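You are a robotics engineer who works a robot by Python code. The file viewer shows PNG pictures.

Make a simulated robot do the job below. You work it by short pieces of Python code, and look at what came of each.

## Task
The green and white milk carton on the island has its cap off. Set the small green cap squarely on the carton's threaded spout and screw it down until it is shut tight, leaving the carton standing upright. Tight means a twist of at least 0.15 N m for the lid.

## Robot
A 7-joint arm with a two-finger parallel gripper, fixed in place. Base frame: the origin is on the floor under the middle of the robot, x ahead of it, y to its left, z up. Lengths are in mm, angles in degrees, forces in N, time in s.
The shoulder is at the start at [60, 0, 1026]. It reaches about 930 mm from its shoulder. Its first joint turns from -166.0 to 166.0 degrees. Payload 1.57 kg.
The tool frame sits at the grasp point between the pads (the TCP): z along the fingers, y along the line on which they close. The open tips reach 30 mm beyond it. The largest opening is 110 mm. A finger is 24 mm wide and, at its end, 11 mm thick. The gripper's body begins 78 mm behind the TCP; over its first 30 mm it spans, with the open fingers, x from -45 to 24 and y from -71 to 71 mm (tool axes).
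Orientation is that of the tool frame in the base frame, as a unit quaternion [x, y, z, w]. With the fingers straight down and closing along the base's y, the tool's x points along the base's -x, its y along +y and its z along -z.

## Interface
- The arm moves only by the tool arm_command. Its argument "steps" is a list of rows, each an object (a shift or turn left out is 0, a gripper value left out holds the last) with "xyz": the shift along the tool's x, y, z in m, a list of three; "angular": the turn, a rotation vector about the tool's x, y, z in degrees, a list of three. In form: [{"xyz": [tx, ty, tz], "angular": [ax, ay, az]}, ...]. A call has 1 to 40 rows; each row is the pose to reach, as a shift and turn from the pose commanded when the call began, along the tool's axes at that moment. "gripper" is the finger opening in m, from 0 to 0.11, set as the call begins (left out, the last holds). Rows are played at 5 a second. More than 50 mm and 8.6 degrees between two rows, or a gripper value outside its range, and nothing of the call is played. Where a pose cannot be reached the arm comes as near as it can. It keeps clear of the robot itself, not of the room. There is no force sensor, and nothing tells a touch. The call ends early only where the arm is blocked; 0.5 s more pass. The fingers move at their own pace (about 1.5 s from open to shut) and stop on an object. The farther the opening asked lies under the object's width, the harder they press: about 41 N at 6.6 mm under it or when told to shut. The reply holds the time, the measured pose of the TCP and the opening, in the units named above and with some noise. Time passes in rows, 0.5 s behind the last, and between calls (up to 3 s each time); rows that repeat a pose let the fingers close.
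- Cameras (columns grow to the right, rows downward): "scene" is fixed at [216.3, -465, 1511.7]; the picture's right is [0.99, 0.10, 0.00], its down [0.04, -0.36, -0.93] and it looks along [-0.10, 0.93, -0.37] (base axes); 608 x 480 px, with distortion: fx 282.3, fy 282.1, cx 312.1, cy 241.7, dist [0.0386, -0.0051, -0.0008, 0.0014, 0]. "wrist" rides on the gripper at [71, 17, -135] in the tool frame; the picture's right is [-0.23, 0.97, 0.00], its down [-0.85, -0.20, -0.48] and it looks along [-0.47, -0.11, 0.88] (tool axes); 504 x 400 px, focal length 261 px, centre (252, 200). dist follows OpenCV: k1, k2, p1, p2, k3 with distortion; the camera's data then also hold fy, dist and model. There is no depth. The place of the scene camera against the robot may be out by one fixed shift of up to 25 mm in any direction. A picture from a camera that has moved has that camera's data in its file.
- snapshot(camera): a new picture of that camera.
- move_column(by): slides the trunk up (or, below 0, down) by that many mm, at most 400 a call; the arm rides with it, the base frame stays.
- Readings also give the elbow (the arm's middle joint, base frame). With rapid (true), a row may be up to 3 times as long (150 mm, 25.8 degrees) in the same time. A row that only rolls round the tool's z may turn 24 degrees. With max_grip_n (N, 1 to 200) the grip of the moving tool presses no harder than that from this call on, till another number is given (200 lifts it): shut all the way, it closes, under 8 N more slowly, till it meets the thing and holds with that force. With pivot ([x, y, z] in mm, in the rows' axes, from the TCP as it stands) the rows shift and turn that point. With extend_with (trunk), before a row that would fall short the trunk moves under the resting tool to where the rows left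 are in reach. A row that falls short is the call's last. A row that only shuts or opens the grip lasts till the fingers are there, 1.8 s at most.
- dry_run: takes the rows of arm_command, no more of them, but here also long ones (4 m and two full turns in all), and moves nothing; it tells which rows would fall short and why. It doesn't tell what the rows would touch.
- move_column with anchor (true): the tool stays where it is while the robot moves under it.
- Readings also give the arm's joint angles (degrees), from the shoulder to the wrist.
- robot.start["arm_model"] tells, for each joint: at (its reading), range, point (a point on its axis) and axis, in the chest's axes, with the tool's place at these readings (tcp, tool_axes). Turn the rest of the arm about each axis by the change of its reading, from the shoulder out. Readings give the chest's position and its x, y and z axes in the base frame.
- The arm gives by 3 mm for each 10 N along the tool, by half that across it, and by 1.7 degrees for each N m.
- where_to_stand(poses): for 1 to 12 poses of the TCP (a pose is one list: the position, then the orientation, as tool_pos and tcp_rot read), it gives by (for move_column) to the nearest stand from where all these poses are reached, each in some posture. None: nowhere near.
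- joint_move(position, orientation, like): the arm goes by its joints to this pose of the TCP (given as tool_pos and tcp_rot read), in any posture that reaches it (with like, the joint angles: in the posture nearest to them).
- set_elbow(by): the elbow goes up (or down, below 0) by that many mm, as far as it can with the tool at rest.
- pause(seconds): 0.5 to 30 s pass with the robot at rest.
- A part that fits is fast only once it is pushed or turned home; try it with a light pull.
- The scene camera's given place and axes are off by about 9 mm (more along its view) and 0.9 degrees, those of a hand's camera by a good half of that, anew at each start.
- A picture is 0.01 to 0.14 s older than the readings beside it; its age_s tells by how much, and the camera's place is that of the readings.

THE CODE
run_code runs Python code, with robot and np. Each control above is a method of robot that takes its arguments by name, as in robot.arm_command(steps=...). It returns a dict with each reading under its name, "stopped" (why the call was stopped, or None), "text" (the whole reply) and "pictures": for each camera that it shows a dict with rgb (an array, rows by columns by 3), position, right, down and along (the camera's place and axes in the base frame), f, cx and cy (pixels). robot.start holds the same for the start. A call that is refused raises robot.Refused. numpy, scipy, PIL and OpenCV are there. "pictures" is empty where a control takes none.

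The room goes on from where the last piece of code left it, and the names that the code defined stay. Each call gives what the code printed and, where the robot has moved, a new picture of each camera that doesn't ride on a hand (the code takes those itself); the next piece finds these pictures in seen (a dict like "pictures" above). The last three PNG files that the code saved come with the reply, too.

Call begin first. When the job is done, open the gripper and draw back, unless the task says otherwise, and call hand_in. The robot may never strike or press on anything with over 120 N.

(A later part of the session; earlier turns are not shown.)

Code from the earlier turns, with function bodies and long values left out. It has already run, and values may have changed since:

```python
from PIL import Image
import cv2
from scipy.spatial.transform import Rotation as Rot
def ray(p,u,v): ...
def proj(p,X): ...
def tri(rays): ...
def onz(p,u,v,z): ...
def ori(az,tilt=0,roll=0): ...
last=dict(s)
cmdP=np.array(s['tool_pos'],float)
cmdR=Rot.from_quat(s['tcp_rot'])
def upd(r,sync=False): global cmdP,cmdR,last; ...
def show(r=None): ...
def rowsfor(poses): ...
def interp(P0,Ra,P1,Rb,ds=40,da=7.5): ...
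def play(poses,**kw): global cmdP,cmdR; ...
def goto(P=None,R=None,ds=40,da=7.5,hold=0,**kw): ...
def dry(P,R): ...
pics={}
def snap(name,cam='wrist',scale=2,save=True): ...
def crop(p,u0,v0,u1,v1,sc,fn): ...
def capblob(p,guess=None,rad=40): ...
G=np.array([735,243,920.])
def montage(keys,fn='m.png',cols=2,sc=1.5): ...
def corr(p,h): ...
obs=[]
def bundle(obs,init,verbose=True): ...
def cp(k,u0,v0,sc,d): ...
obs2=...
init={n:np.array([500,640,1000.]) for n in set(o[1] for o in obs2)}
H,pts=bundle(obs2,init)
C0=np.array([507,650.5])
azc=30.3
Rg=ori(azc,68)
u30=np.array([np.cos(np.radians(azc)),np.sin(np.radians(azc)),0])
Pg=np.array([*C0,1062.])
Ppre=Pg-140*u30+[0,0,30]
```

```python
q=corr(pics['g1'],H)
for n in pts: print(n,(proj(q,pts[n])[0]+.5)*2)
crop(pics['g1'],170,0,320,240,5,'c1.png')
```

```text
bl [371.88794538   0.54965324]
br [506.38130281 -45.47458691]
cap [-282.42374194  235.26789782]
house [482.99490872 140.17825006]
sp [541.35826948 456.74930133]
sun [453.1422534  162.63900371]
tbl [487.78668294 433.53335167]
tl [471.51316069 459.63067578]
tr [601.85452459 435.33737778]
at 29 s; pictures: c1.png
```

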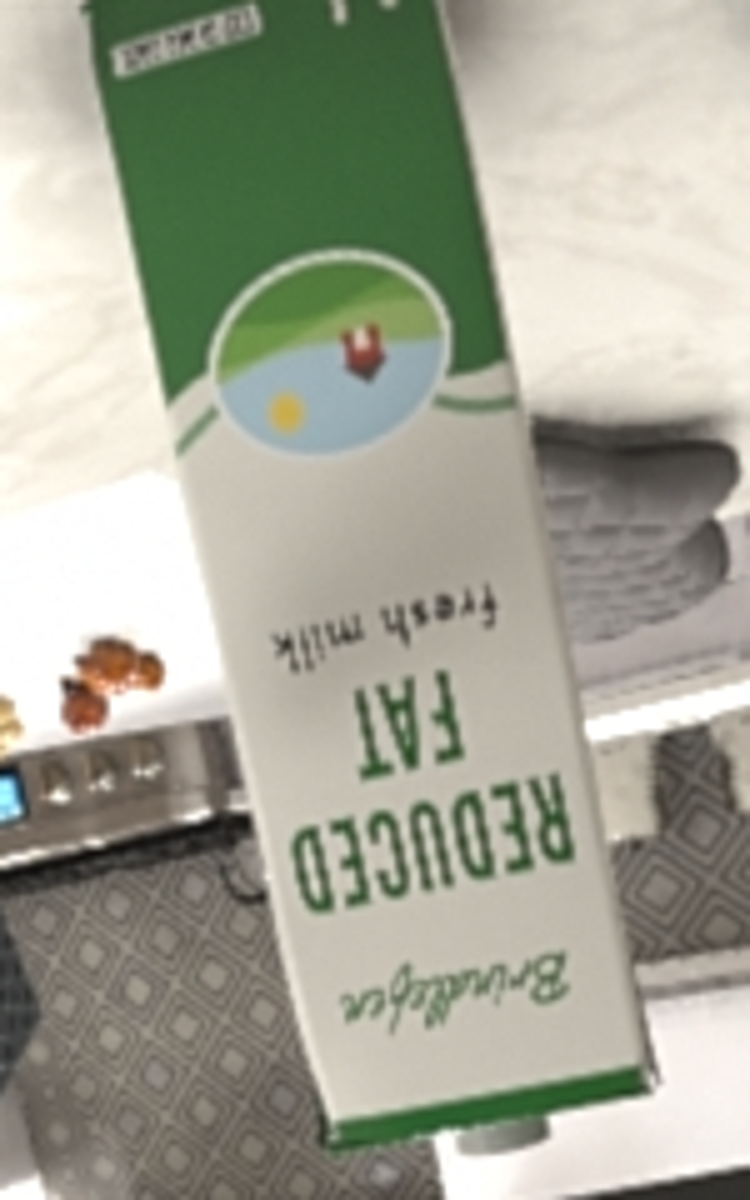

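```python
obs3=obs2+cp('g1',170,0,5,dict(bl=(84,7),tl=(326,1150),tr=(657,1086),sun=(286,412),house=(363,351)))
H,pts=bundle(obs3,pts)
r=goto(Pg-60*u30,Rg,ds=25)
r=goto(Pg,Rg,ds=15,hold=3);show()
p=snap('g2')
```

```text
h [ 1.87  3.39  7.98  0.02 -0.15 -0.15] [0.52 1.42 0.88 0.15 0.09 0.08]
bl [497.4 608.  915.6] [0.9 0.8 0.9]
br [465.3 663.  913.3] [1.8 4.4 6.2]
cap [743.5 248.4 917.6] [0.9 0.4 2.1]
house [474.9 638.5 988.3] [0.7 0.7 0.9]
sp [ 506.2  649.6 1146.7] [1.5 2.5 1.8]
sun [483.9 624.8 995.1] [0.7 0.7 0.9]
tbl [ 552.   639.4 1133.7] [2.  2.6 2. ]
tl [ 495.2  605.4 1134.5] [0.6 0.6 1.1]
tr [ 462.8  663.  1134.3] [0.6 0.7 1. ]
[('w0', 'cap', [0.1, -0.8]), ('a1', 'cap', [-0.1, -0.2]), ('a3', 'cap', [-0.2, 0.1]), ('a4', 'cap', [0.5, 0.3]), ('a5', 'cap', [0.3, -0.5]), ('b1', 'cap', [-0.5, 0.0]), ('b2', 'cap', [-0.2, 0.5]), ('b3', 'cap', [0.4, 0.3]), ('b4', 'cap', [-0.4, -0.4]), ('b5', 'cap', [0.1, -0.5]), ('a3', 'bl', [0.2, 0.1]), ('a3', 'br', [-0.1, -0.1]), ('a3', 'tl', [0.3, 0.6]), ('a3', 'tr', [-0.5, -0.3]), ('a3', 'tbl', [0.2, 0.4]), ('a3', 'sp', [-0.5, -0.3]), ('a3', 'sun', [0.1, -0.1]), ('a3', 'house', [-0.0, -0.0]), ('a2', 'bl', [0.2, -0.0]), ('a2', 'br', [0.0, -0.1]), ('a2', 'tl', [-0.1, -0.1]), ('a2', 'tr', [0.5, 0.2]), ('a2', 'tbl', [-0.1, -0.1]), ('a2', 'sp', [0.4, 0.4]), ('a2', 'sun', [0.1, 0.1]), ('a2', 'house', [0.4, 0.2]), ('a1', 'bl', [0.0, 0.3]), ('a1', 'br', [-0.0, 0.3]), ('a1', 'tl', [-0.4, -1.0]), ('a1', 'tr', [-0.1, 0.7]), ('a1', 'tbl', [0.0, -0.5]), ('a1', 'sp', [-0.1, 0.2]), ('a1', 'sun', [0.1, 0.3]), ('a1', 'house', [0.0, 0.2]), ('g1', 'bl', [-0.3, -0.1]), ('g1', 'tl', [0.5, 0.2]), ('g1', 'tr', [-0.1, 0.0]), ('g1', 'sun', [-0.3, -0.1]), ('g1', 'house', [-0.3, -0.1])]
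t 31.7 pos [503.5, 650.4, 1062.3] q [-0.218, 0.801, 0.146, 0.539] open 110.2 j [-69.4, 34.5, 20.1, 51.1, 36.1, 9.6, 9.9] stopped None
at 32 s; pictures: scene, g2.png
```

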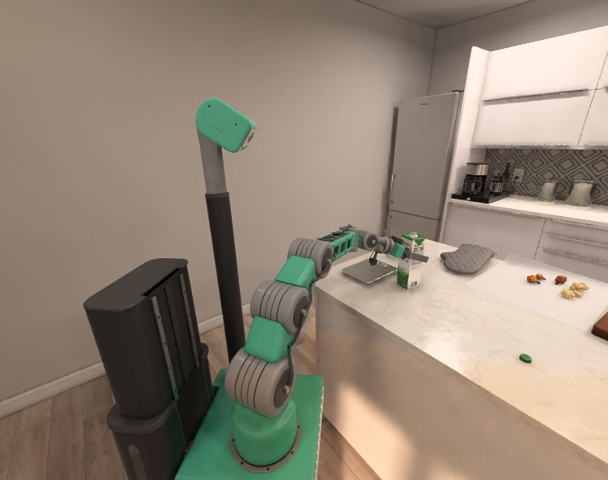

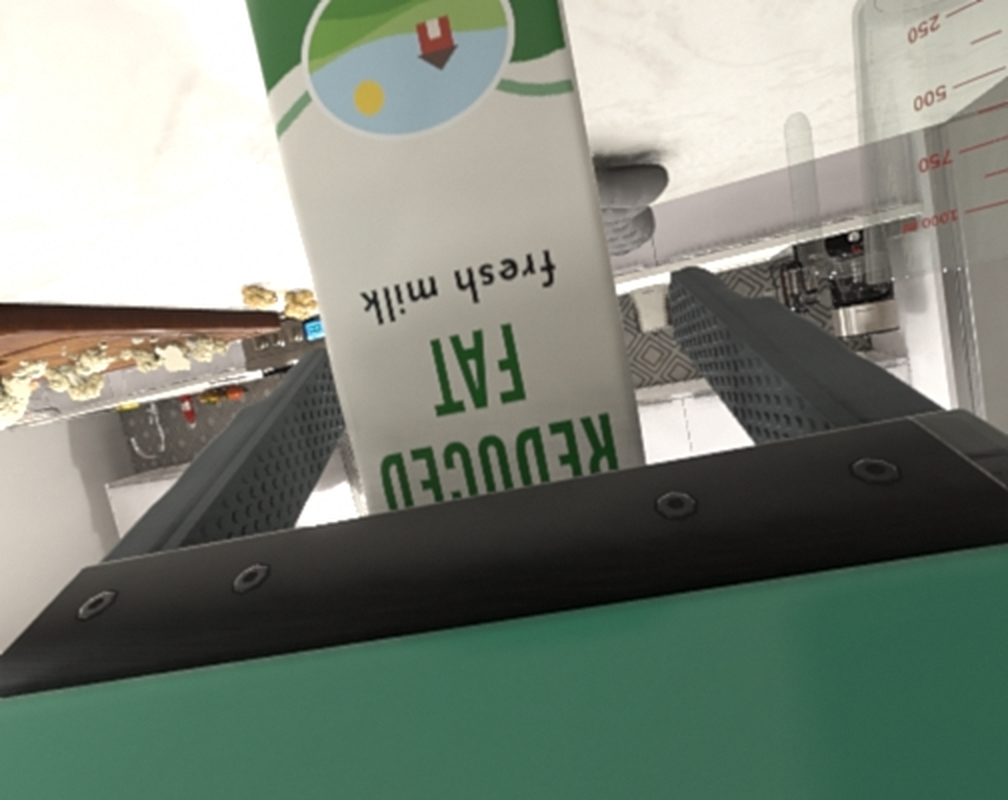

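```python
for i in range(2):
    r=robot.pause(seconds=0.5);upd(r);show()
print(cmdP,cmdR.as_quat())
r=goto(cmdP+[2.5,0,0],hold=2);show()
obs4=obs3+cp('g2',0,0,2,dict(sun=(369,97),house=(436,42)))
H,pts=bundle(obs4,pts,False);print(H,pts)
```

```text
t 32.2 pos [503.4, 650.3, 1062.4] q [-0.219, 0.8, 0.147, 0.538] open 110.2 j [-69.4, 34.5, 20.1, 51.2, 36.1, 9.5, 9.9] stopped None
t 32.7 pos [503.4, 650.3, 1062.4] q [-0.219, 0.8, 0.147, 0.538] open 110.2 j [-69.4, 34.5, 20.1, 51.2, 36.1, 9.5, 9.9] stopped None
[ 507.   650.5 1062. ] [-0.21666644  0.80022431  0.14614336  0.53975812]
t 33.6 pos [507.5, 649.4, 1062.3] q [-0.219, 0.8, 0.148, 0.538] open 110.2 j [-69.1, 34.7, 20.0, 50.9, 35.8, 9.6, 9.8] stopped None
[ 1.36032126  4.37469715  7.42496684  0.08866854 -0.06773168 -0.1248823 ] {'bl': array([497.15554127, 607.88890498, 915.99151578]), 'br': array([464.84132055, 662.7549182 , 914.36503992]), 'cap': array([743.11075875, 248.39594547, 918.70363768]), 'house': array([474.87100631, 639.20094086, 988.54017383]), 'sp': array([ 506.08420396,  649.38391822, 1147.61107108]), 'sun': array([484.12252908, 625.60994666, 994.88923517]), 'tbl': array([ 551.96234906,  639.2902504 , 1134.45730524]), 'tl': array([ 495.24912343,  605.22389256, 1135.29777607]), 'tr': array([ 462.70862238,  662.85885339, 1135.10486528])}
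at 34 s; pictures: scene
```

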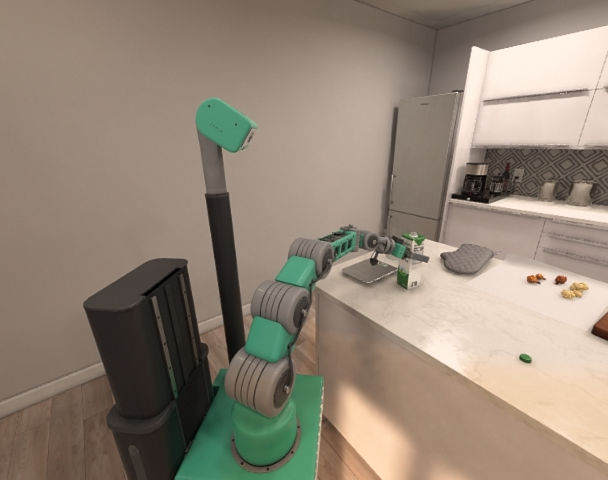

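```python
r=goto(hold=9,gripper=0.0,max_grip_n=22);show()
snap('g3',save=False)
Pgrab=np.array(last['tool_pos']);Qgrab=last['tcp_rot']
r=goto(cmdP+[0,0,22],ds=6,hold=3);show();print(cmdP)
snap('g4',save=False)
montage(['g3','g4'])
```

```text
t 38.0 pos [507.5, 649.6, 1062.4] q [-0.219, 0.8, 0.147, 0.539] open 67.4 j [-69.0, 34.7, 20.0, 50.9, 35.7, 9.6, 9.8] stopped None
t 40.3 pos [508.1, 649.7, 1082.5] q [-0.218, 0.8, 0.146, 0.539] open 67.3 j [-69.1, 34.5, 18.5, 49.8, 36.2, 11.9, 8.0] stopped None
[ 509.5  650.5 1084. ]
at 40 s; pictures: scene, m.png
```

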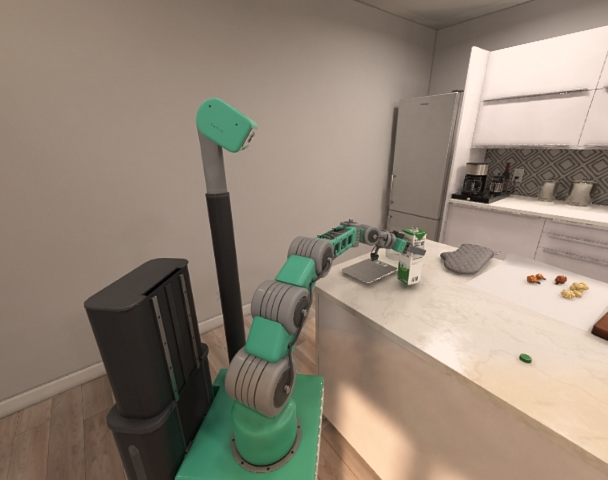

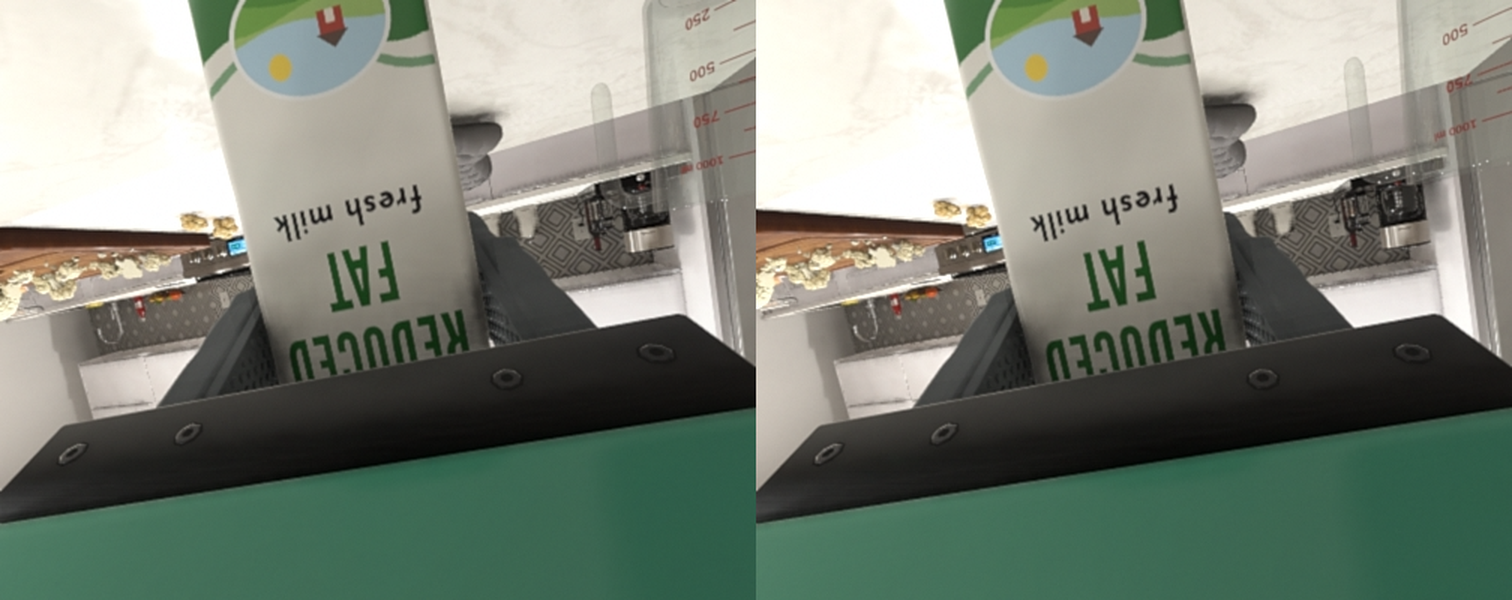

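```python
def smooth(P1,R1=None,n=20,hold=2,**kw):
    P0=cmdP.copy();Ra=cmdR;R1=Ra if R1 is None else R1
    rv=(Ra.inv()*R1).as_rotvec();P1=np.array(P1,float)
    ts=[(1-np.cos(np.pi*i/n))/2 for i in range(1,n+1)]+[1]*hold
    return play([(P0+(P1-P0)*t,Ra*Rot.from_rotvec(rv*t)) for t in ts],**kw)
r=smooth(cmdP+[0,-15,12],n=5,hold=0)
r=smooth([470,385,1096],n=26);show()
r=smooth([470,385,1068],n=8);show()
snap('g5',save=False)
for z in (1065,1063,1061.5,1060.5):
    r=goto([470,385,z],hold=2);print(z);show()
snap('g6',save=False)
montage(['g5','g6'])
```

```text
t 47.4 pos [470.1, 384.6, 1097.7] q [-0.218, 0.801, 0.146, 0.538] open 67.3 j [-56.6, -23.2, 32.9, 106.6, 24.0, -1.8, 11.2] stopped None
t 49.5 pos [469.7, 384.1, 1069.4] q [-0.218, 0.801, 0.146, 0.538] open 67.3 j [-56.7, -22.1, 35.0, 107.8, 24.2, -5.7, 13.0] stopped None
1065
t 50.2 pos [469.8, 385.2, 1065.8] q [-0.22, 0.801, 0.147, 0.538] open 67.3 j [-56.8, -21.9, 35.2, 107.8, 24.4, -6.1, 13.2] stopped None
1063
t 50.9 pos [470.1, 385.4, 1064.6] q [-0.219, 0.801, 0.146, 0.538] open 67.3 j [-56.6, -21.9, 35.4, 107.9, 24.2, -6.4, 13.3] stopped None
1061.5
t 51.6 pos [469.9, 384.3, 1062.0] q [-0.219, 0.801, 0.146, 0.538] open 67.3 j [-56.7, -21.8, 35.5, 108.0, 24.3, -6.6, 13.4] stopped None
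1060.5
t 52.3 pos [469.7, 384.1, 1061.9] q [-0.219, 0.801, 0.146, 0.538] open 67.3 j [-56.8, -21.8, 35.5, 108.0, 24.4, -6.7, 13.4] stopped None
at 52 s; pictures: scene, m.png
```

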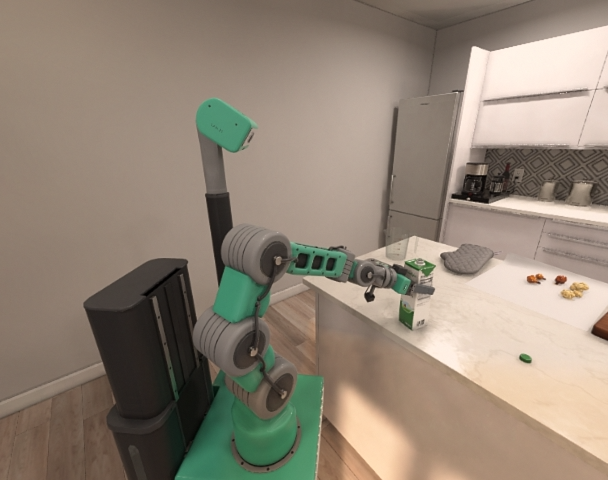

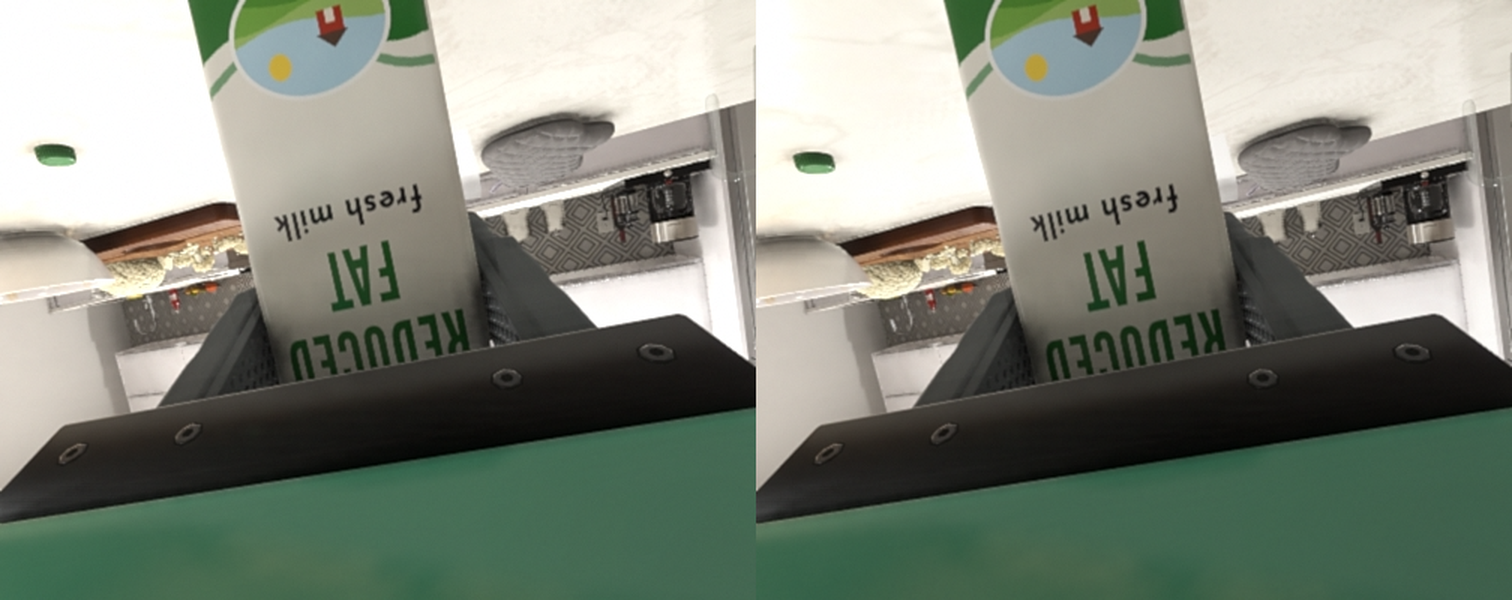

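```python
r=goto(hold=8,gripper=0.11);show()
r=goto(cmdP-110*u30+[0,0,45],ds=20,hold=2);show()
snap('h1',save=False)
r=goto(cmdP+[0,0,110],ori(35,55),ds=30,hold=2);show()
snap('h2',save=False)
montage(['h1','h2'])
```

```text
t 55.8 pos [469.8, 384.8, 1061.4] q [-0.22, 0.799, 0.147, 0.54] open 109.4 j [-56.7, -21.6, 35.7, 108.0, 24.3, -7.1, 13.5] stopped None
t 57.5 pos [374.2, 329.7, 1107.4] q [-0.22, 0.799, 0.147, 0.54] open 109.4 j [-71.9, -41.6, 30.4, 124.3, 37.8, 4.2, 14.9] stopped None
t 58.8 pos [373.4, 330.2, 1215.6] q [-0.27, 0.844, 0.139, 0.441] open 109.4 j [-62.6, -35.2, 18.2, 106.3, 27.6, 35.6, -0.6] stopped None
at 59 s; pictures: scene, m.png
```

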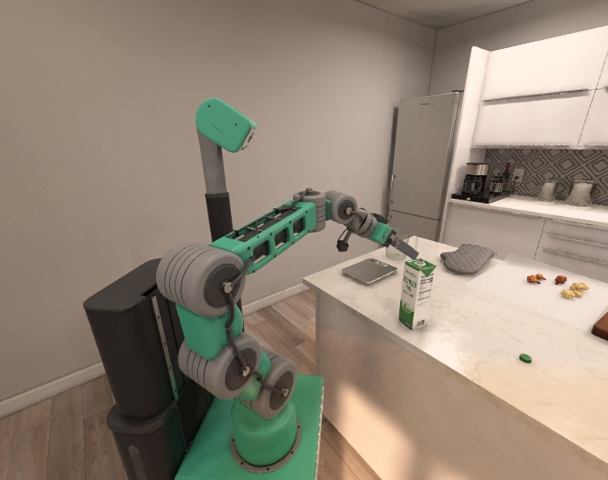

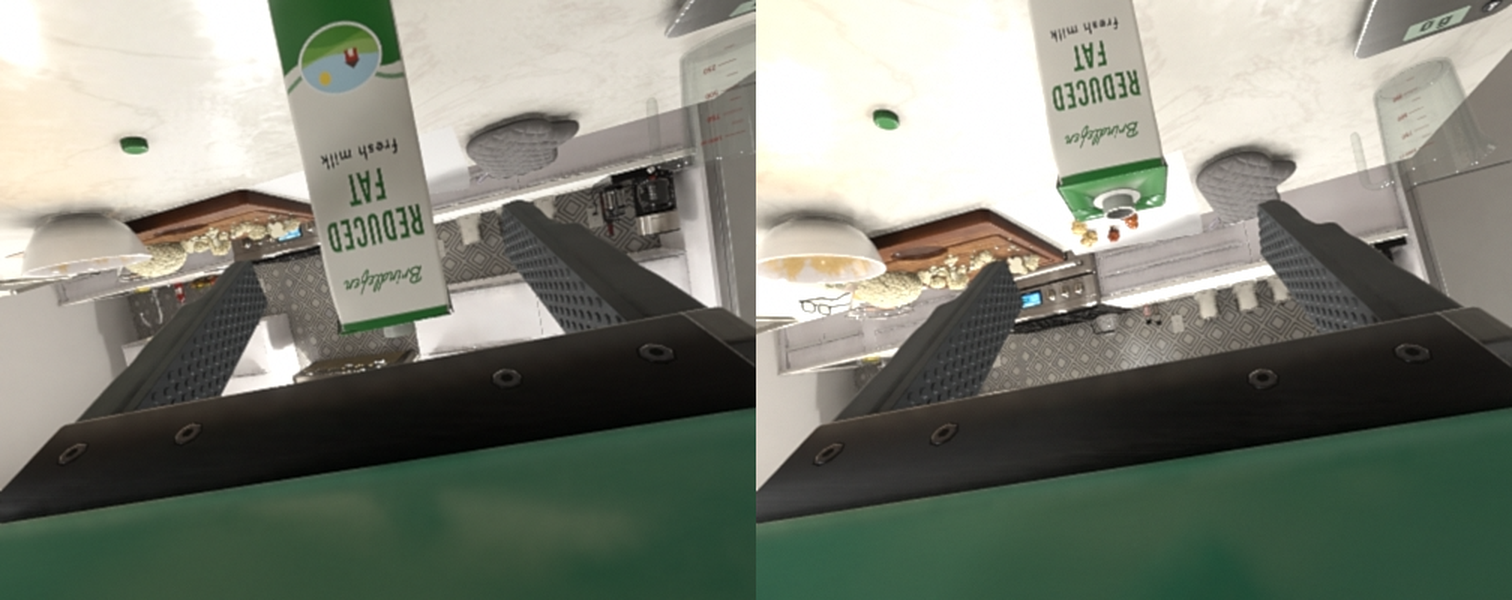

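```python
r=robot.move_column(by=150);upd(r,True);show();print(r['text'])
AZ=43.2
r=goto([440,360,1280],ori(AZ,20),hold=0);show()
print(robot.dry_run(steps=rowsfor([(np.array([469,384,1205.]),ori(AZ,0,a)) for a in (0,-80,-160,-80,0,80,160)]))['text'])
```

```text
t 61.6 pos [374.7, 329.3, 1365.7] q [-0.27, 0.844, 0.139, 0.441] open 109.4 j [-62.8, -34.9, 17.9, 106.2, 27.9, 35.6, -0.7] stopped None
clock: 61.6
tool_pos: [374.7, 329.3, 1365.7]
tcp_rot: [-0.27, 0.844, 0.139, 0.441]
opening: 109.4
joint angles: [-62.8, -34.9, 17.9, 106.2, 27.9, 35.6, -0.7]
elbow: [13.5, -91.3, 1461.1]
trunk travel left (down, up): [-583.0, 7.0]
chest position: [0.2, -0.1, 1173.9]
chest axes: [[1.0, 0.0, 0.0], [0.0, 1.0, -0.0001], [0.0, 0.0001, 1.0]]
t 63.3 pos [440.5, 361.5, 1280.7] q [-0.36, 0.917, 0.064, 0.161] open 109.4 j [-43.5, -0.8, 14.5, 76.5, 0.2, 69.9, 0.4] stopped None
every row is in reach
at 63 s; pictures: scene
```

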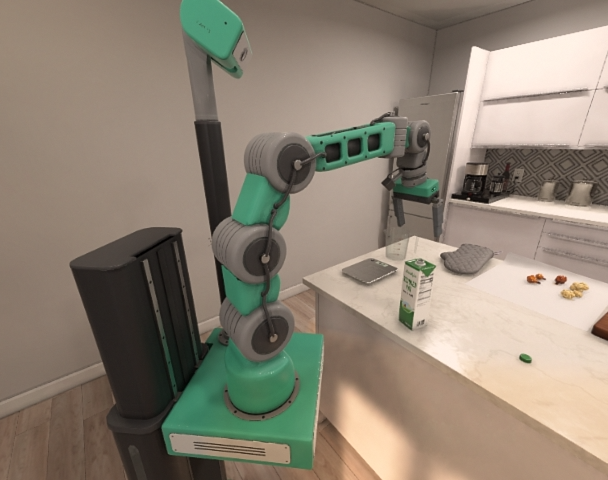

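```python
snap('k0',save=False)
r=goto([469,384,1200],ori(AZ,0),ds=20,hold=3);show()
roll=0
def rollto(a,P=None,da=15,hold=3,az=None,**kw):
    global roll
    P1=cmdP.copy() if P is None else np.array(P,float);P0=cmdP.copy()
    # keep every call's turn under 150 deg so rotation vectors stay unambiguous
    n=int(max(1,np.ceil(abs(a-roll)/da)));Rb=cmdR
    seq=[(P0+(P1-P0)*i/n,Rb*Rot.from_euler('z',(a-roll)*i/n,degrees=True)) for i in range(1,n+1)]+[(P1,Rb*Rot.from_euler('z',a-roll,degrees=True))]*hold
    m=int(150//da)
    while seq:
        k=m if len(seq)>m+hold else len(seq)
        r=play(seq[:k],**kw);seq=seq[k:]
        if r['stopped']: break
    roll=a
    return r
for a in (0,80,160,-80,-160):
    r=rollto(a);show();snap('k%d'%a if a else 'k00',save=False)
montage(['k0','k00','k80','k160','k-80','k-160'],cols=3,sc=1)
```

```text
t 65.1 pos [469.1, 385.4, 1201.6] q [-0.365, 0.931, 0.002, -0.001] open 109.4 j [-42.4, 26.5, 9.3, 56.0, -5.9, 88.3, 5.5] stopped None
t 66.0 pos [469.0, 385.3, 1201.6] q [-0.365, 0.931, 0.002, 0.0] open 109.4 j [-42.4, 26.5, 9.2, 56.1, -6.0, 88.2, 5.5] stopped None
t 68.1 pos [467.8, 384.9, 1198.4] q [0.317, 0.948, 0.0, -0.002] open 109.4 j [-42.7, 25.0, 11.7, 56.1, -3.8, 87.2, 83.5] stopped None
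t 69.9 pos [467.1, 385.9, 1199.9] q [0.853, 0.522, -0.001, -0.002] open 109.4 j [-45.0, 26.7, 9.4, 53.1, 12.7, 90.8, 149.3] stopped None
t 74.6 pos [466.5, 384.1, 1199.1] q [0.878, -0.478, 0.002, 0.0] open 109.4 j [-40.1, 37.3, -11.6, 63.9, -24.7, 90.4, -58.0] stopped None
t 76.6 pos [467.7, 383.1, 1198.3] q [0.98, 0.199, 0.001, 0.001] open 109.4 j [-40.2, 36.9, -11.1, 63.8, -23.4, 90.5, -139.2] stopped None
at 77 s; pictures: scene, m.png
```

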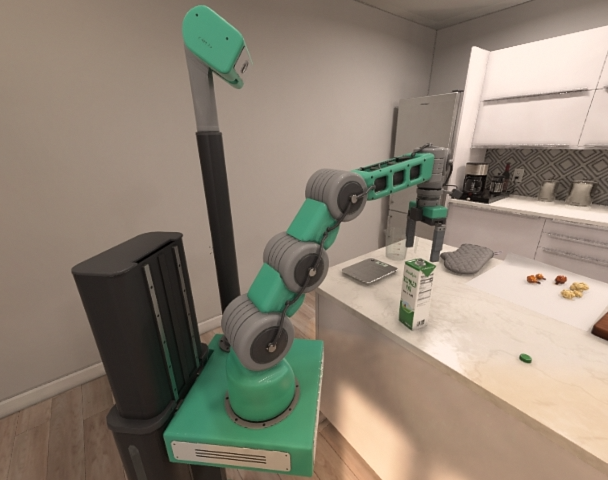

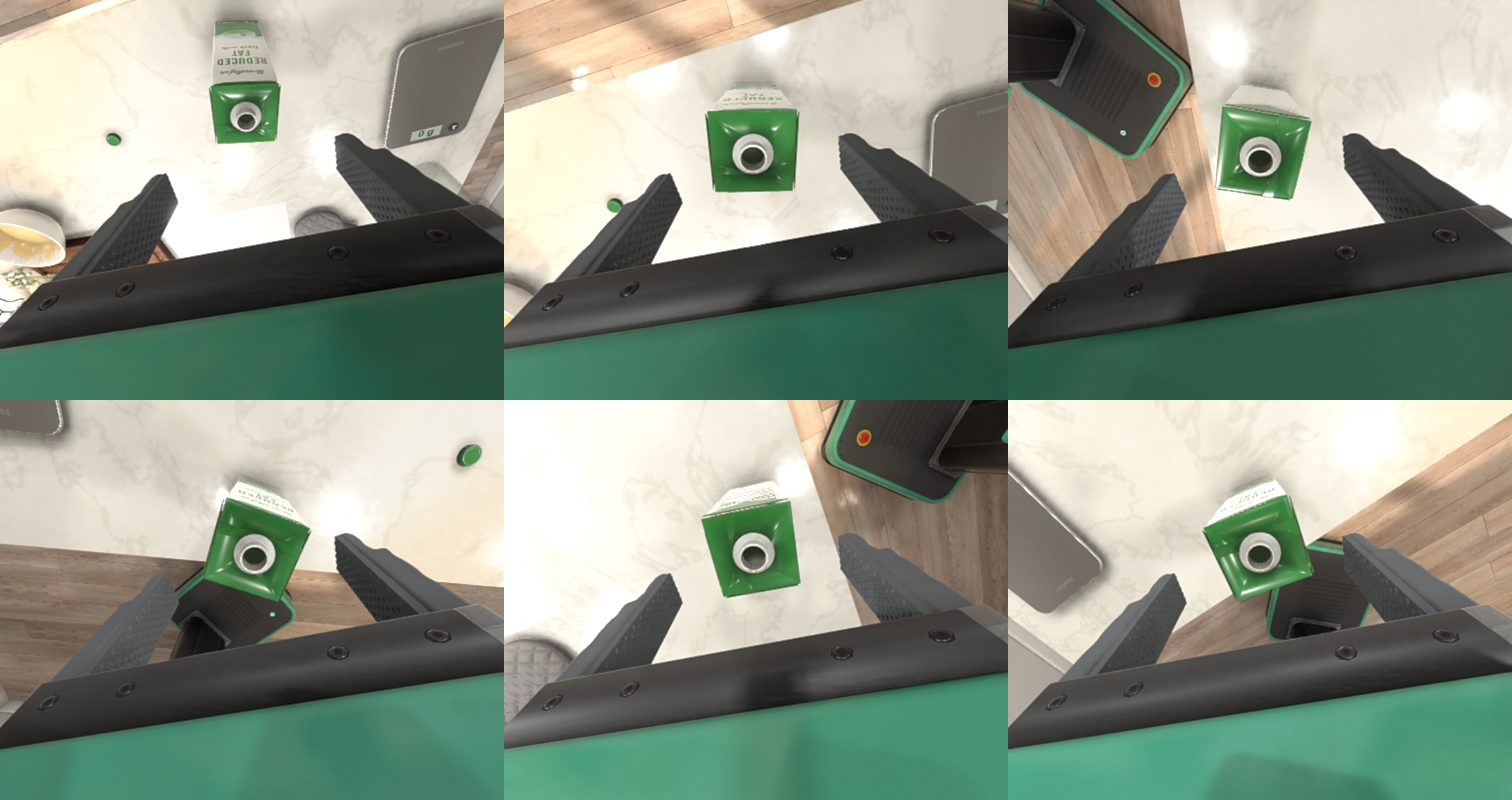

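```python
ks=['k0','k00','k80','k160','k-80','k-160']
cs={'k0':(245,118),'k00':(249,157),'k80':(251,157),'k160':(255,155),'k-80':(251,156),'k-160':(251,156)}
tiles=[]
for k in ks:
    u,v=cs[k];tiles.append(np.array(Image.fromarray(pics[k]['rgb'][v-25:v+25,u-25:u+25]).resize((500,500),Image.BICUBIC)))
Image.fromarray(np.vstack([np.hstack(tiles[:3]),np.hstack(tiles[3:])])).save('c1.png')
```

```text
at 77 s; pictures: c1.png
```

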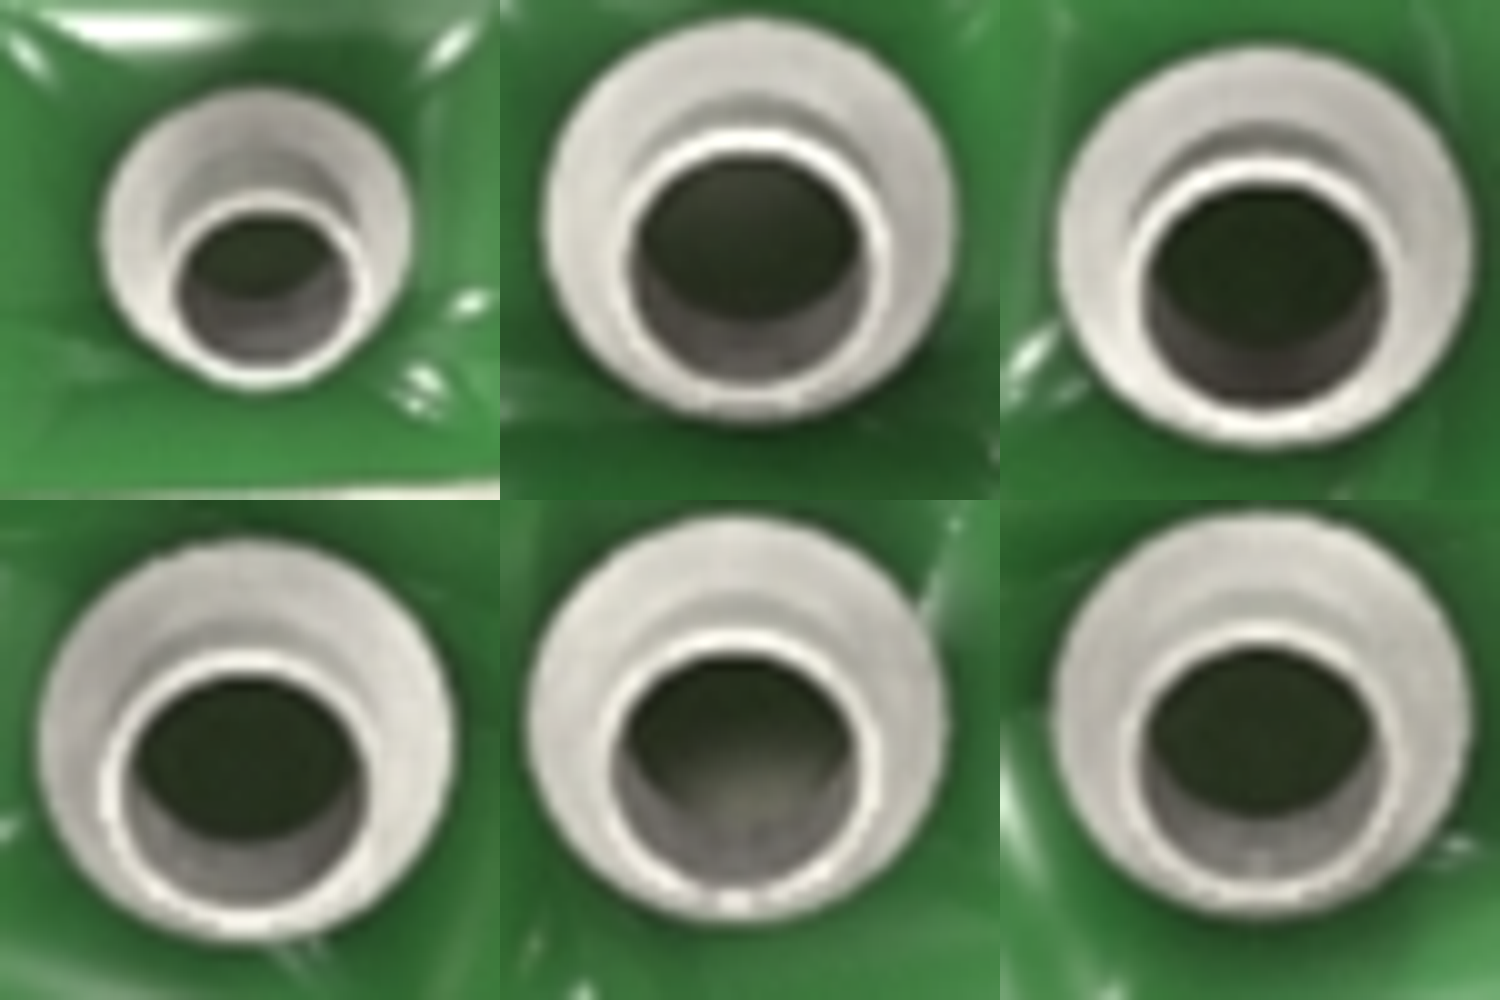

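```python
from scipy.ndimage import map_coordinates
def radial_edge(img,c,r0,r1,sign,n=60):
    out=[]
    rr=np.arange(r0,r1,0.1)
    for a in np.linspace(0,2*np.pi,n,endpoint=False):
        x=c[0]+rr*np.cos(a);y=c[1]+rr*np.sin(a)
        v=map_coordinates(img,[y,x],order=3);g=np.gradient(v)*sign
        i=np.argmax(g);out.append((x[i],y[i]))
    return np.array(out,np.float32)
inner={'k0':(265,290,9),'k00':(250,270,12),'k80':(266,297,12),'k160':(247,291,12),'k-80':(236,271,12),'k-160':(263,263,12)}
outer={'k0':(257,235,15.5),'k00':(250,220,20.5),'k80':(266,248,20.5),'k160':(247,240,20.5),'k-80':(237,219,20.5),'k-160':(262,213,20.5)}
obs5=list(obs4);ell={}
for k in ks:
    u,v=cs[k];img=pics[k]['rgb'][...,0].astype(float)
    for nm,d,sg in (('sp2',inner,1),('fl2',outer,-1)):
        a,b,rad=d[k];c=(u-25+a/10-.5,v-25+b/10-.5)
        e=cv2.fitEllipse(radial_edge(img,c,rad-2,rad+2,sg));ell[k,nm]=e
        if not(k=='k0' and nm=='fl2'): obs5.append((k,nm,*e[0]))
for k in ('k00','k160','h2'):
    b=capblob(pics[k],pts['cap'],15);print(k,b);obs5.append((k,'cap',b[0],b[1]))
init=dict(pts);init['sp2']=np.array([469,384,1147.]);init['fl2']=np.array([469,384,1135.])
H,pts=bundle(obs5,init)
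for (k,nm),e in ell.items():
    q=corr(pics[k],H);d=(pts[nm]-q['position'])@q['along'];print(k,nm,round(e[1][1]*d/q['f'],1),round(e[1][0]*d/q['f'],1))
```

```text
k00 (np.float64(110.12280701754386), np.float64(205.59649122807016), 171)
k160 (np.float64(469.54896907216494), np.float64(54.99226804123711), 388)
h2 (np.float64(86.25433526011561), np.float64(80.02890173410404), 173)
h [ 0.68  6.05  6.54  0.27 -0.03 -0.12] [0.25 0.66 0.5  0.07 0.06 0.06]
bl [496.6 607.  916.3] [0.8 0.6 0.9]
br [463.2 659.5 918.8] [1.6 4.  5.7]
cap [742.2 248.  920.8] [0.5 0.3 1. ]
fl2 [ 469.6  384.7 1137.5] [0.2 0.2 1.6]
house [474.4 638.1 989.4] [0.7 0.5 0.6]
sp [ 505.5  647.8 1149.2] [1.4 2.4 1.6]
sp2 [ 469.5  384.7 1148.8] [0.2 0.2 1.3]
sun [483.6 624.5 995.8] [0.6 0.4 0.6]
tbl [ 551.3  637.9 1135.9] [2.  2.5 1.9]
tl [ 495.3  604.6 1136.2] [0.5 0.6 0.7]
tr [ 462.6  662.3 1136.1] [0.5 0.7 0.6]
[('w0', 'cap', [0.1, -0.7]), ('a1', 'cap', [-0.5, 0.1]), ('a3', 'cap', [-0.5, 0.5]), ('a4', 'cap', [0.6, 0.3]), ('a5', 'cap', [0.4, -0.6]), ('b1', 'cap', [-0.2, 0.1]), ('b2', 'cap', [0.5, 0.5]), ('b3', 'cap', [1.1, 0.4]), ('b4', 'cap', [-0.0, -0.2]), ('b5', 'cap', [0.6, -0.7]), ('a3', 'bl', [-0.4, 0.2]), ('a3', 'br', [-0.3, -0.2]), ('a3', 'tl', [-0.1, 0.7]), ('a3', 'tr', [-1.0, -0.2]), ('a3', 'tbl', [0.1, 0.3]), ('a3', 'sp', [-0.6, -0.4]), ('a3', 'sun', [-0.3, 0.2]), ('a3', 'house', [-0.4, 0.2]), ('a2', 'bl', [0.3, -0.3]), ('a2', 'br', [0.2, 0.1]), ('a2', 'tl', [0.1, -0.3]), ('a2', 'tr', [0.9, 0.1]), ('a2', 'tbl', [0.1, 0.0]), ('a2', 'sp', [0.6, 0.6]), ('a2', 'sun', [0.4, -0.1]), ('a2', 'house', [0.8, 0.2]), ('a1', 'bl', [-0.1, 0.0]), ('a1', 'br', [-0.1, 0.3]), ('a1', 'tl', [-0.4, -1.1]), ('a1', 'tr', [0.0, 0.6]), ('a1', 'tbl', [-0.0, -0.4]), ('a1', 'sp', [-0.2, 0.2]), ('a1', 'sun', [0.1, 0.2]), ('a1',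 'house', [0.1, 0.2]), ('g1', 'bl', [0.2, 0.1]), ('g1', 'tl', [0.8, 0.4]), ('g1', 'tr', [0.2, 0.3]), ('g1', 'sun', [0.5, -0.2]), ('g1', 'house', [0.5, 0.2]), ('g2', 'sun', [-0.2, 0.1]), ('g2', 'house', [-0.3, -0.1]), ('k0', 'sp2', [0.0, 0.3]), ('k00', 'sp2', [-1.4, 0.3]), ('k00', 'fl2', [-1.3, 0.4]), ('k80', 'sp2', [0.1, -1.1]), ('k80', 'fl2', [0.2, -1.0]), ('k160', 'sp2', [-0.5, -0.0]), ('k160', 'fl2', [-0.5, -0.0]), ('k-80', 'sp2', [-0.1, 0.1]), ('k-80', 'fl2', [-0.1, 0.2]), ('k-160', 'sp2', [0.4, 0.3]), ('k-160', 'fl2', [0.5, 0.3]), ('k00', 'cap', [-0.4, -0.1]), ('k160', 'cap', [1.0, -0.5]), ('h2', 'cap', [-0.2, -1.1])]
k0 sp2 17.9 15.9
k0 fl2 32.1 30.6
k00 sp2 18.0 17.5
k00 fl2 32.1 31.3
k80 sp2 18.2 17.0
k80 fl2 32.3 30.8
k160 sp2 18.2 17.4
k160 fl2 32.1 31.0
k-80 sp2 18.1 17.3
k-80 fl2 32.1 31.1
k-160 sp2 18.2 17.6
k-160 fl2 32.3 31.0
at 77 s; pictures: none, as the robot has not moved
```

```python
r=rollto(0,hold=0,da=20)
r=goto([600,250,1210],ori(25,10),hold=0);show()
capP=pts['cap'].copy();azk=np.degrees(np.arctan2(capP[1],capP[0]-60));print(azk)
Rk=ori(azk,15);zk=Rk.apply([0,0,1])
tipk=np.array([capP[0],capP[1],920.5])
Pk=tipk-30*zk
print(Pk);print(robot.dry_run(steps=rowsfor([(Pk-50*zk,Rk),(Pk,Rk),(Pk+[0,0,20],Rk)]))['text'])
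r=goto(Pk-45*zk,Rk,hold=4,gripper=0.05);show()
p=snap('m1')
```

```text
t 80.8 pos [598.8, 252.2, 1209.1] q [-0.213, 0.973, 0.018, 0.085] open 109.4 j [-25.1, 31.9, -7.1, 65.1, 0.1, 80.1, 0.2] stopped None
19.976323795074787
[734.85700446 245.31209679 949.47777479]
every row is in reach
t 83.4 pos [722.2, 241.4, 991.1] q [-0.169, 0.977, 0.019, 0.128] open 53.6 j [-20.2, 55.4, -0.6, 52.7, 0.9, 57.5, -0.2] stopped None
at 83 s; pictures: scene, m1.png
```

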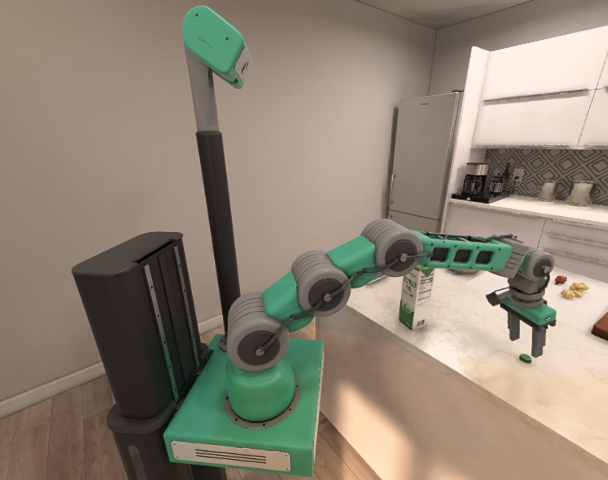

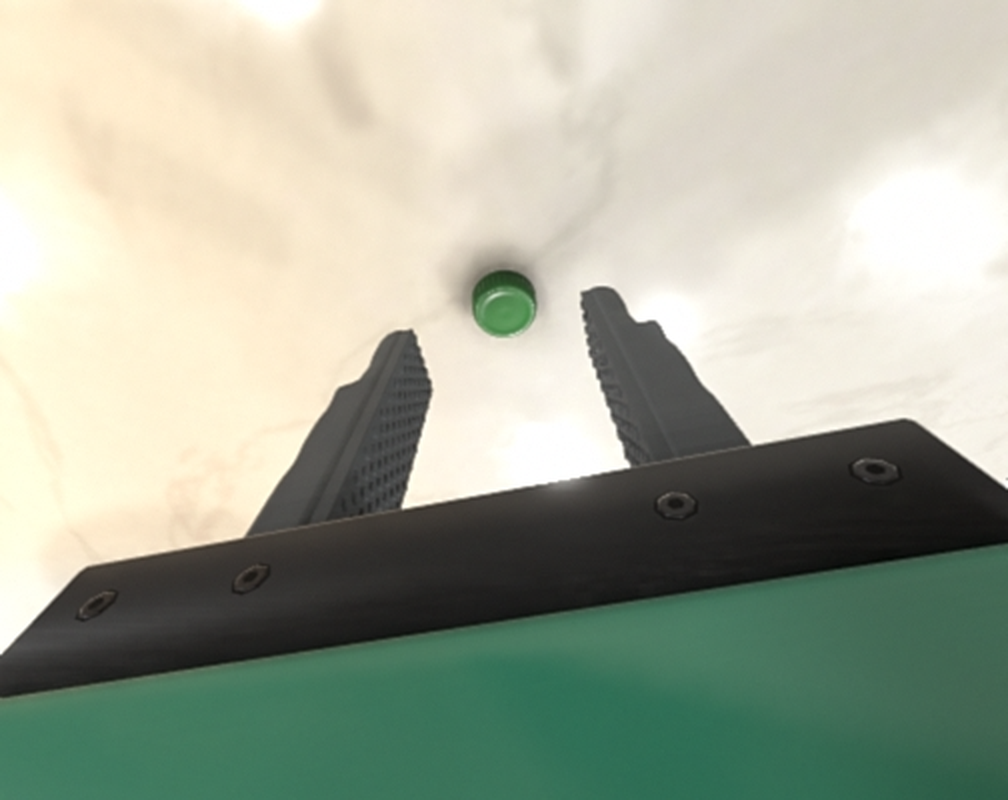

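```python
def toolpose(p):
    return np.array(p['tool_pos'],float),Rot.from_quat(p['tcp_rot'])
# camera in tool frame (mean over views)
Ts=[];Ms=[]
for k,p in pics.items():
    if k=='w0':continue
    P,R=toolpose(p);q=corr(p,H)
    Ts.append(R.inv().apply(q['position']-P));Ms.append(R.inv()*Rot.from_matrix(np.stack([q['right'],q['down'],q['along']],1)))
camT=np.median(Ts,0);camR=Rot.concatenate(Ms).mean();print(camT,np.std(Ts,0))
M=camR.as_matrix();CT=dict(position=camT,right=M[:,0],down=M[:,1],along=M[:,2],f=260.6,cx=252.,cy=200.)
def circ(c,r,n=48): 
    a=np.linspace(0,2*np.pi,n);return np.array(c)+np.stack([r*np.cos(a),r*np.sin(a),0*a],1)
def overlay(p,box,sc,world=(),tool=(),fn='o.png'):
    u0,v0,u1,v1=box
    im=np.array(Image.fromarray(p['rgb'][v0:v1,u0:u1]).resize(((u1-u0)*sc,(v1-v0)*sc),Image.BICUBIC))
    for cam,L,col in ((corr(p,H),world,(255,0,0)),(CT,tool,(0,120,255))):
        for X in L:
            uv=(proj(cam,np.array(X,float))-[u0,v0]+.5)*sc
            cv2.polylines(im,[uv.round().astype(np.int32)],False,col,1,cv2.LINE_AA)
    if fn: Image.fromarray(im).save(fn)
    return im
def fingers(w): return [[(12,s*w/2,0),(12,s*w/2,30),(-12,s*w/2,30),(-12,s*w/2,0)] for s in (1,-1)]
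r=robot.pause(seconds=0.5);upd(r);show();p=snap('m1',save=False)
b=capblob(p,capP);print(b,proj(corr(p,H),capP))
_=overlay(p,(170,110,340,240),7,[circ(capP+[0,0,6],13.3),circ(capP-[0,0,6],13.3)],fingers(last['opening']))
```

```text
[  62.32486995   15.63489298 -131.87549607] [0.68641687 0.98488362 1.16098179]
t 83.9 pos [722.5, 241.3, 990.9] q [-0.169, 0.977, 0.019, 0.128] open 50.9 j [-20.2, 55.5, -0.7, 52.6, 0.9, 57.6, -0.2] stopped None
(np.float64(251.68817204301075), np.float64(151.9593787335723), 837) [[252.08310195 152.15728548]]
at 84 s; pictures: scene, o.png
```

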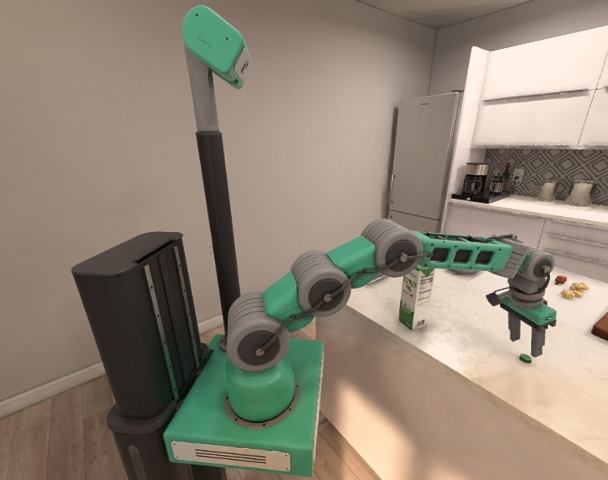

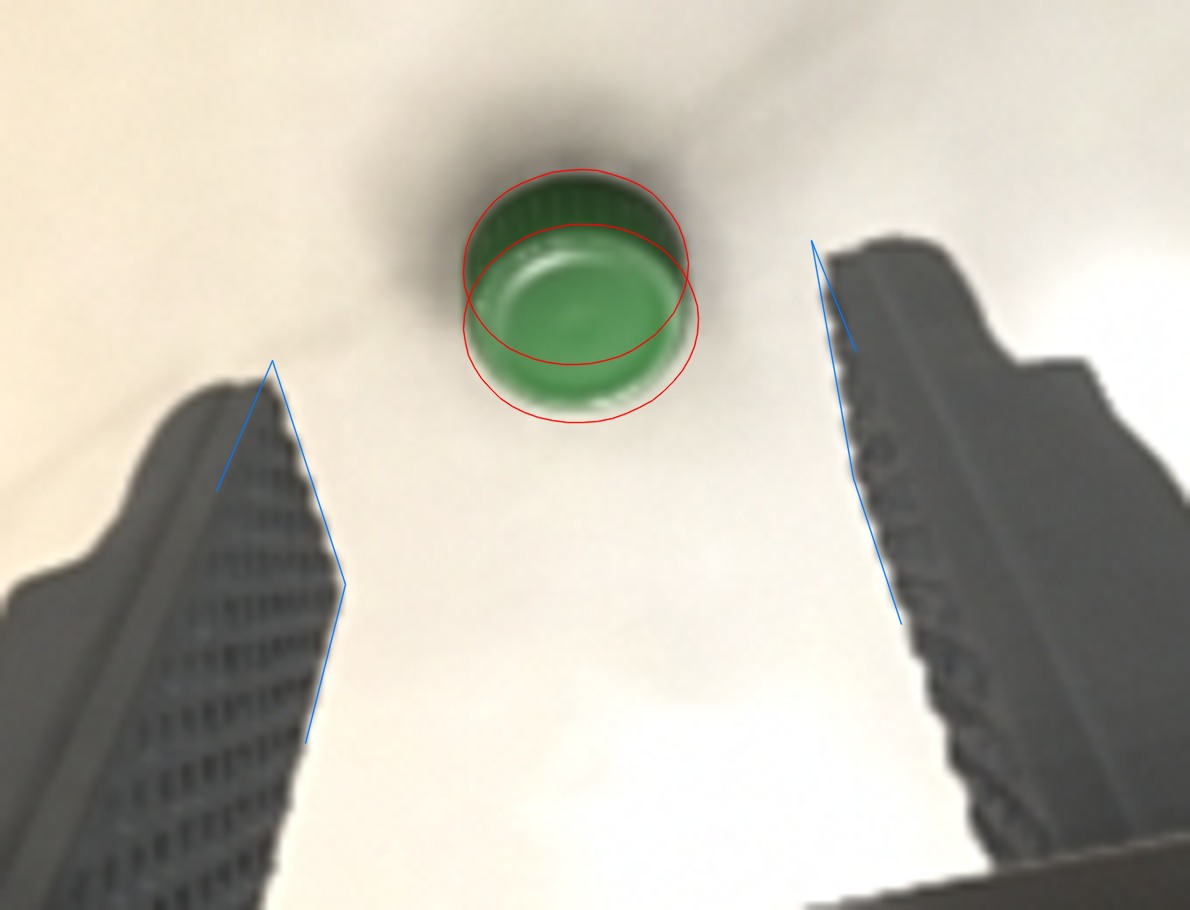

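```python
def servo(P,R=None,n=3,tol=0.6,gain=0.8,**kw):
    for i in range(n):
        e=np.array(P)-np.array(last['tool_pos'])
        if np.abs(e).max()<tol: break
        r=goto(cmdP+gain*e,R,hold=1,**kw)
    return last
r=goto(Pk+[0,0,6],Rk,ds=10,hold=2);show()
servo(Pk);show();print(Pk,cmdP)
snap('m2',save=False)
r=goto(hold=7,gripper=0.0,max_grip_n=15);show()
p=snap('m3',save=False)
a=overlay(pics['m2'],(180,120,330,240),5,[circ(capP+[0,0,6],12.8),circ(capP-[0,0,6],12.8)],fingers(51),None)
b=overlay(p,(180,120,330,240),5,[circ(capP+[0,0,6],12.8),circ(capP-[0,0,6],12.8)],fingers(last['opening']),None)
Image.fromarray(np.hstack([a,b])).save('o.png')
```

```text
t 85.3 pos [732.8, 243.5, 954.6] q [-0.169, 0.977, 0.019, 0.128] open 50.9 j [-20.1, 60.7, -0.5, 48.7, 0.8, 56.2, -0.2] stopped None
t 87.1 pos [736.0, 246.3, 948.7] q [-0.169, 0.977, 0.019, 0.128] open 50.9 j [-20.3, 62.2, -0.7, 47.2, 0.9, 56.3, -0.1] stopped None
[734.85700446 245.31209679 949.47777479] [736.75381517 247.42112908 949.74443428]
t 90.6 pos [735.3, 246.1, 949.2] q [-0.169, 0.977, 0.018, 0.127] open 26.3 j [-20.3, 62.0, -0.6, 47.4, 1.0, 56.3, -0.2] stopped None
at 91 s; pictures: scene, o.png
```

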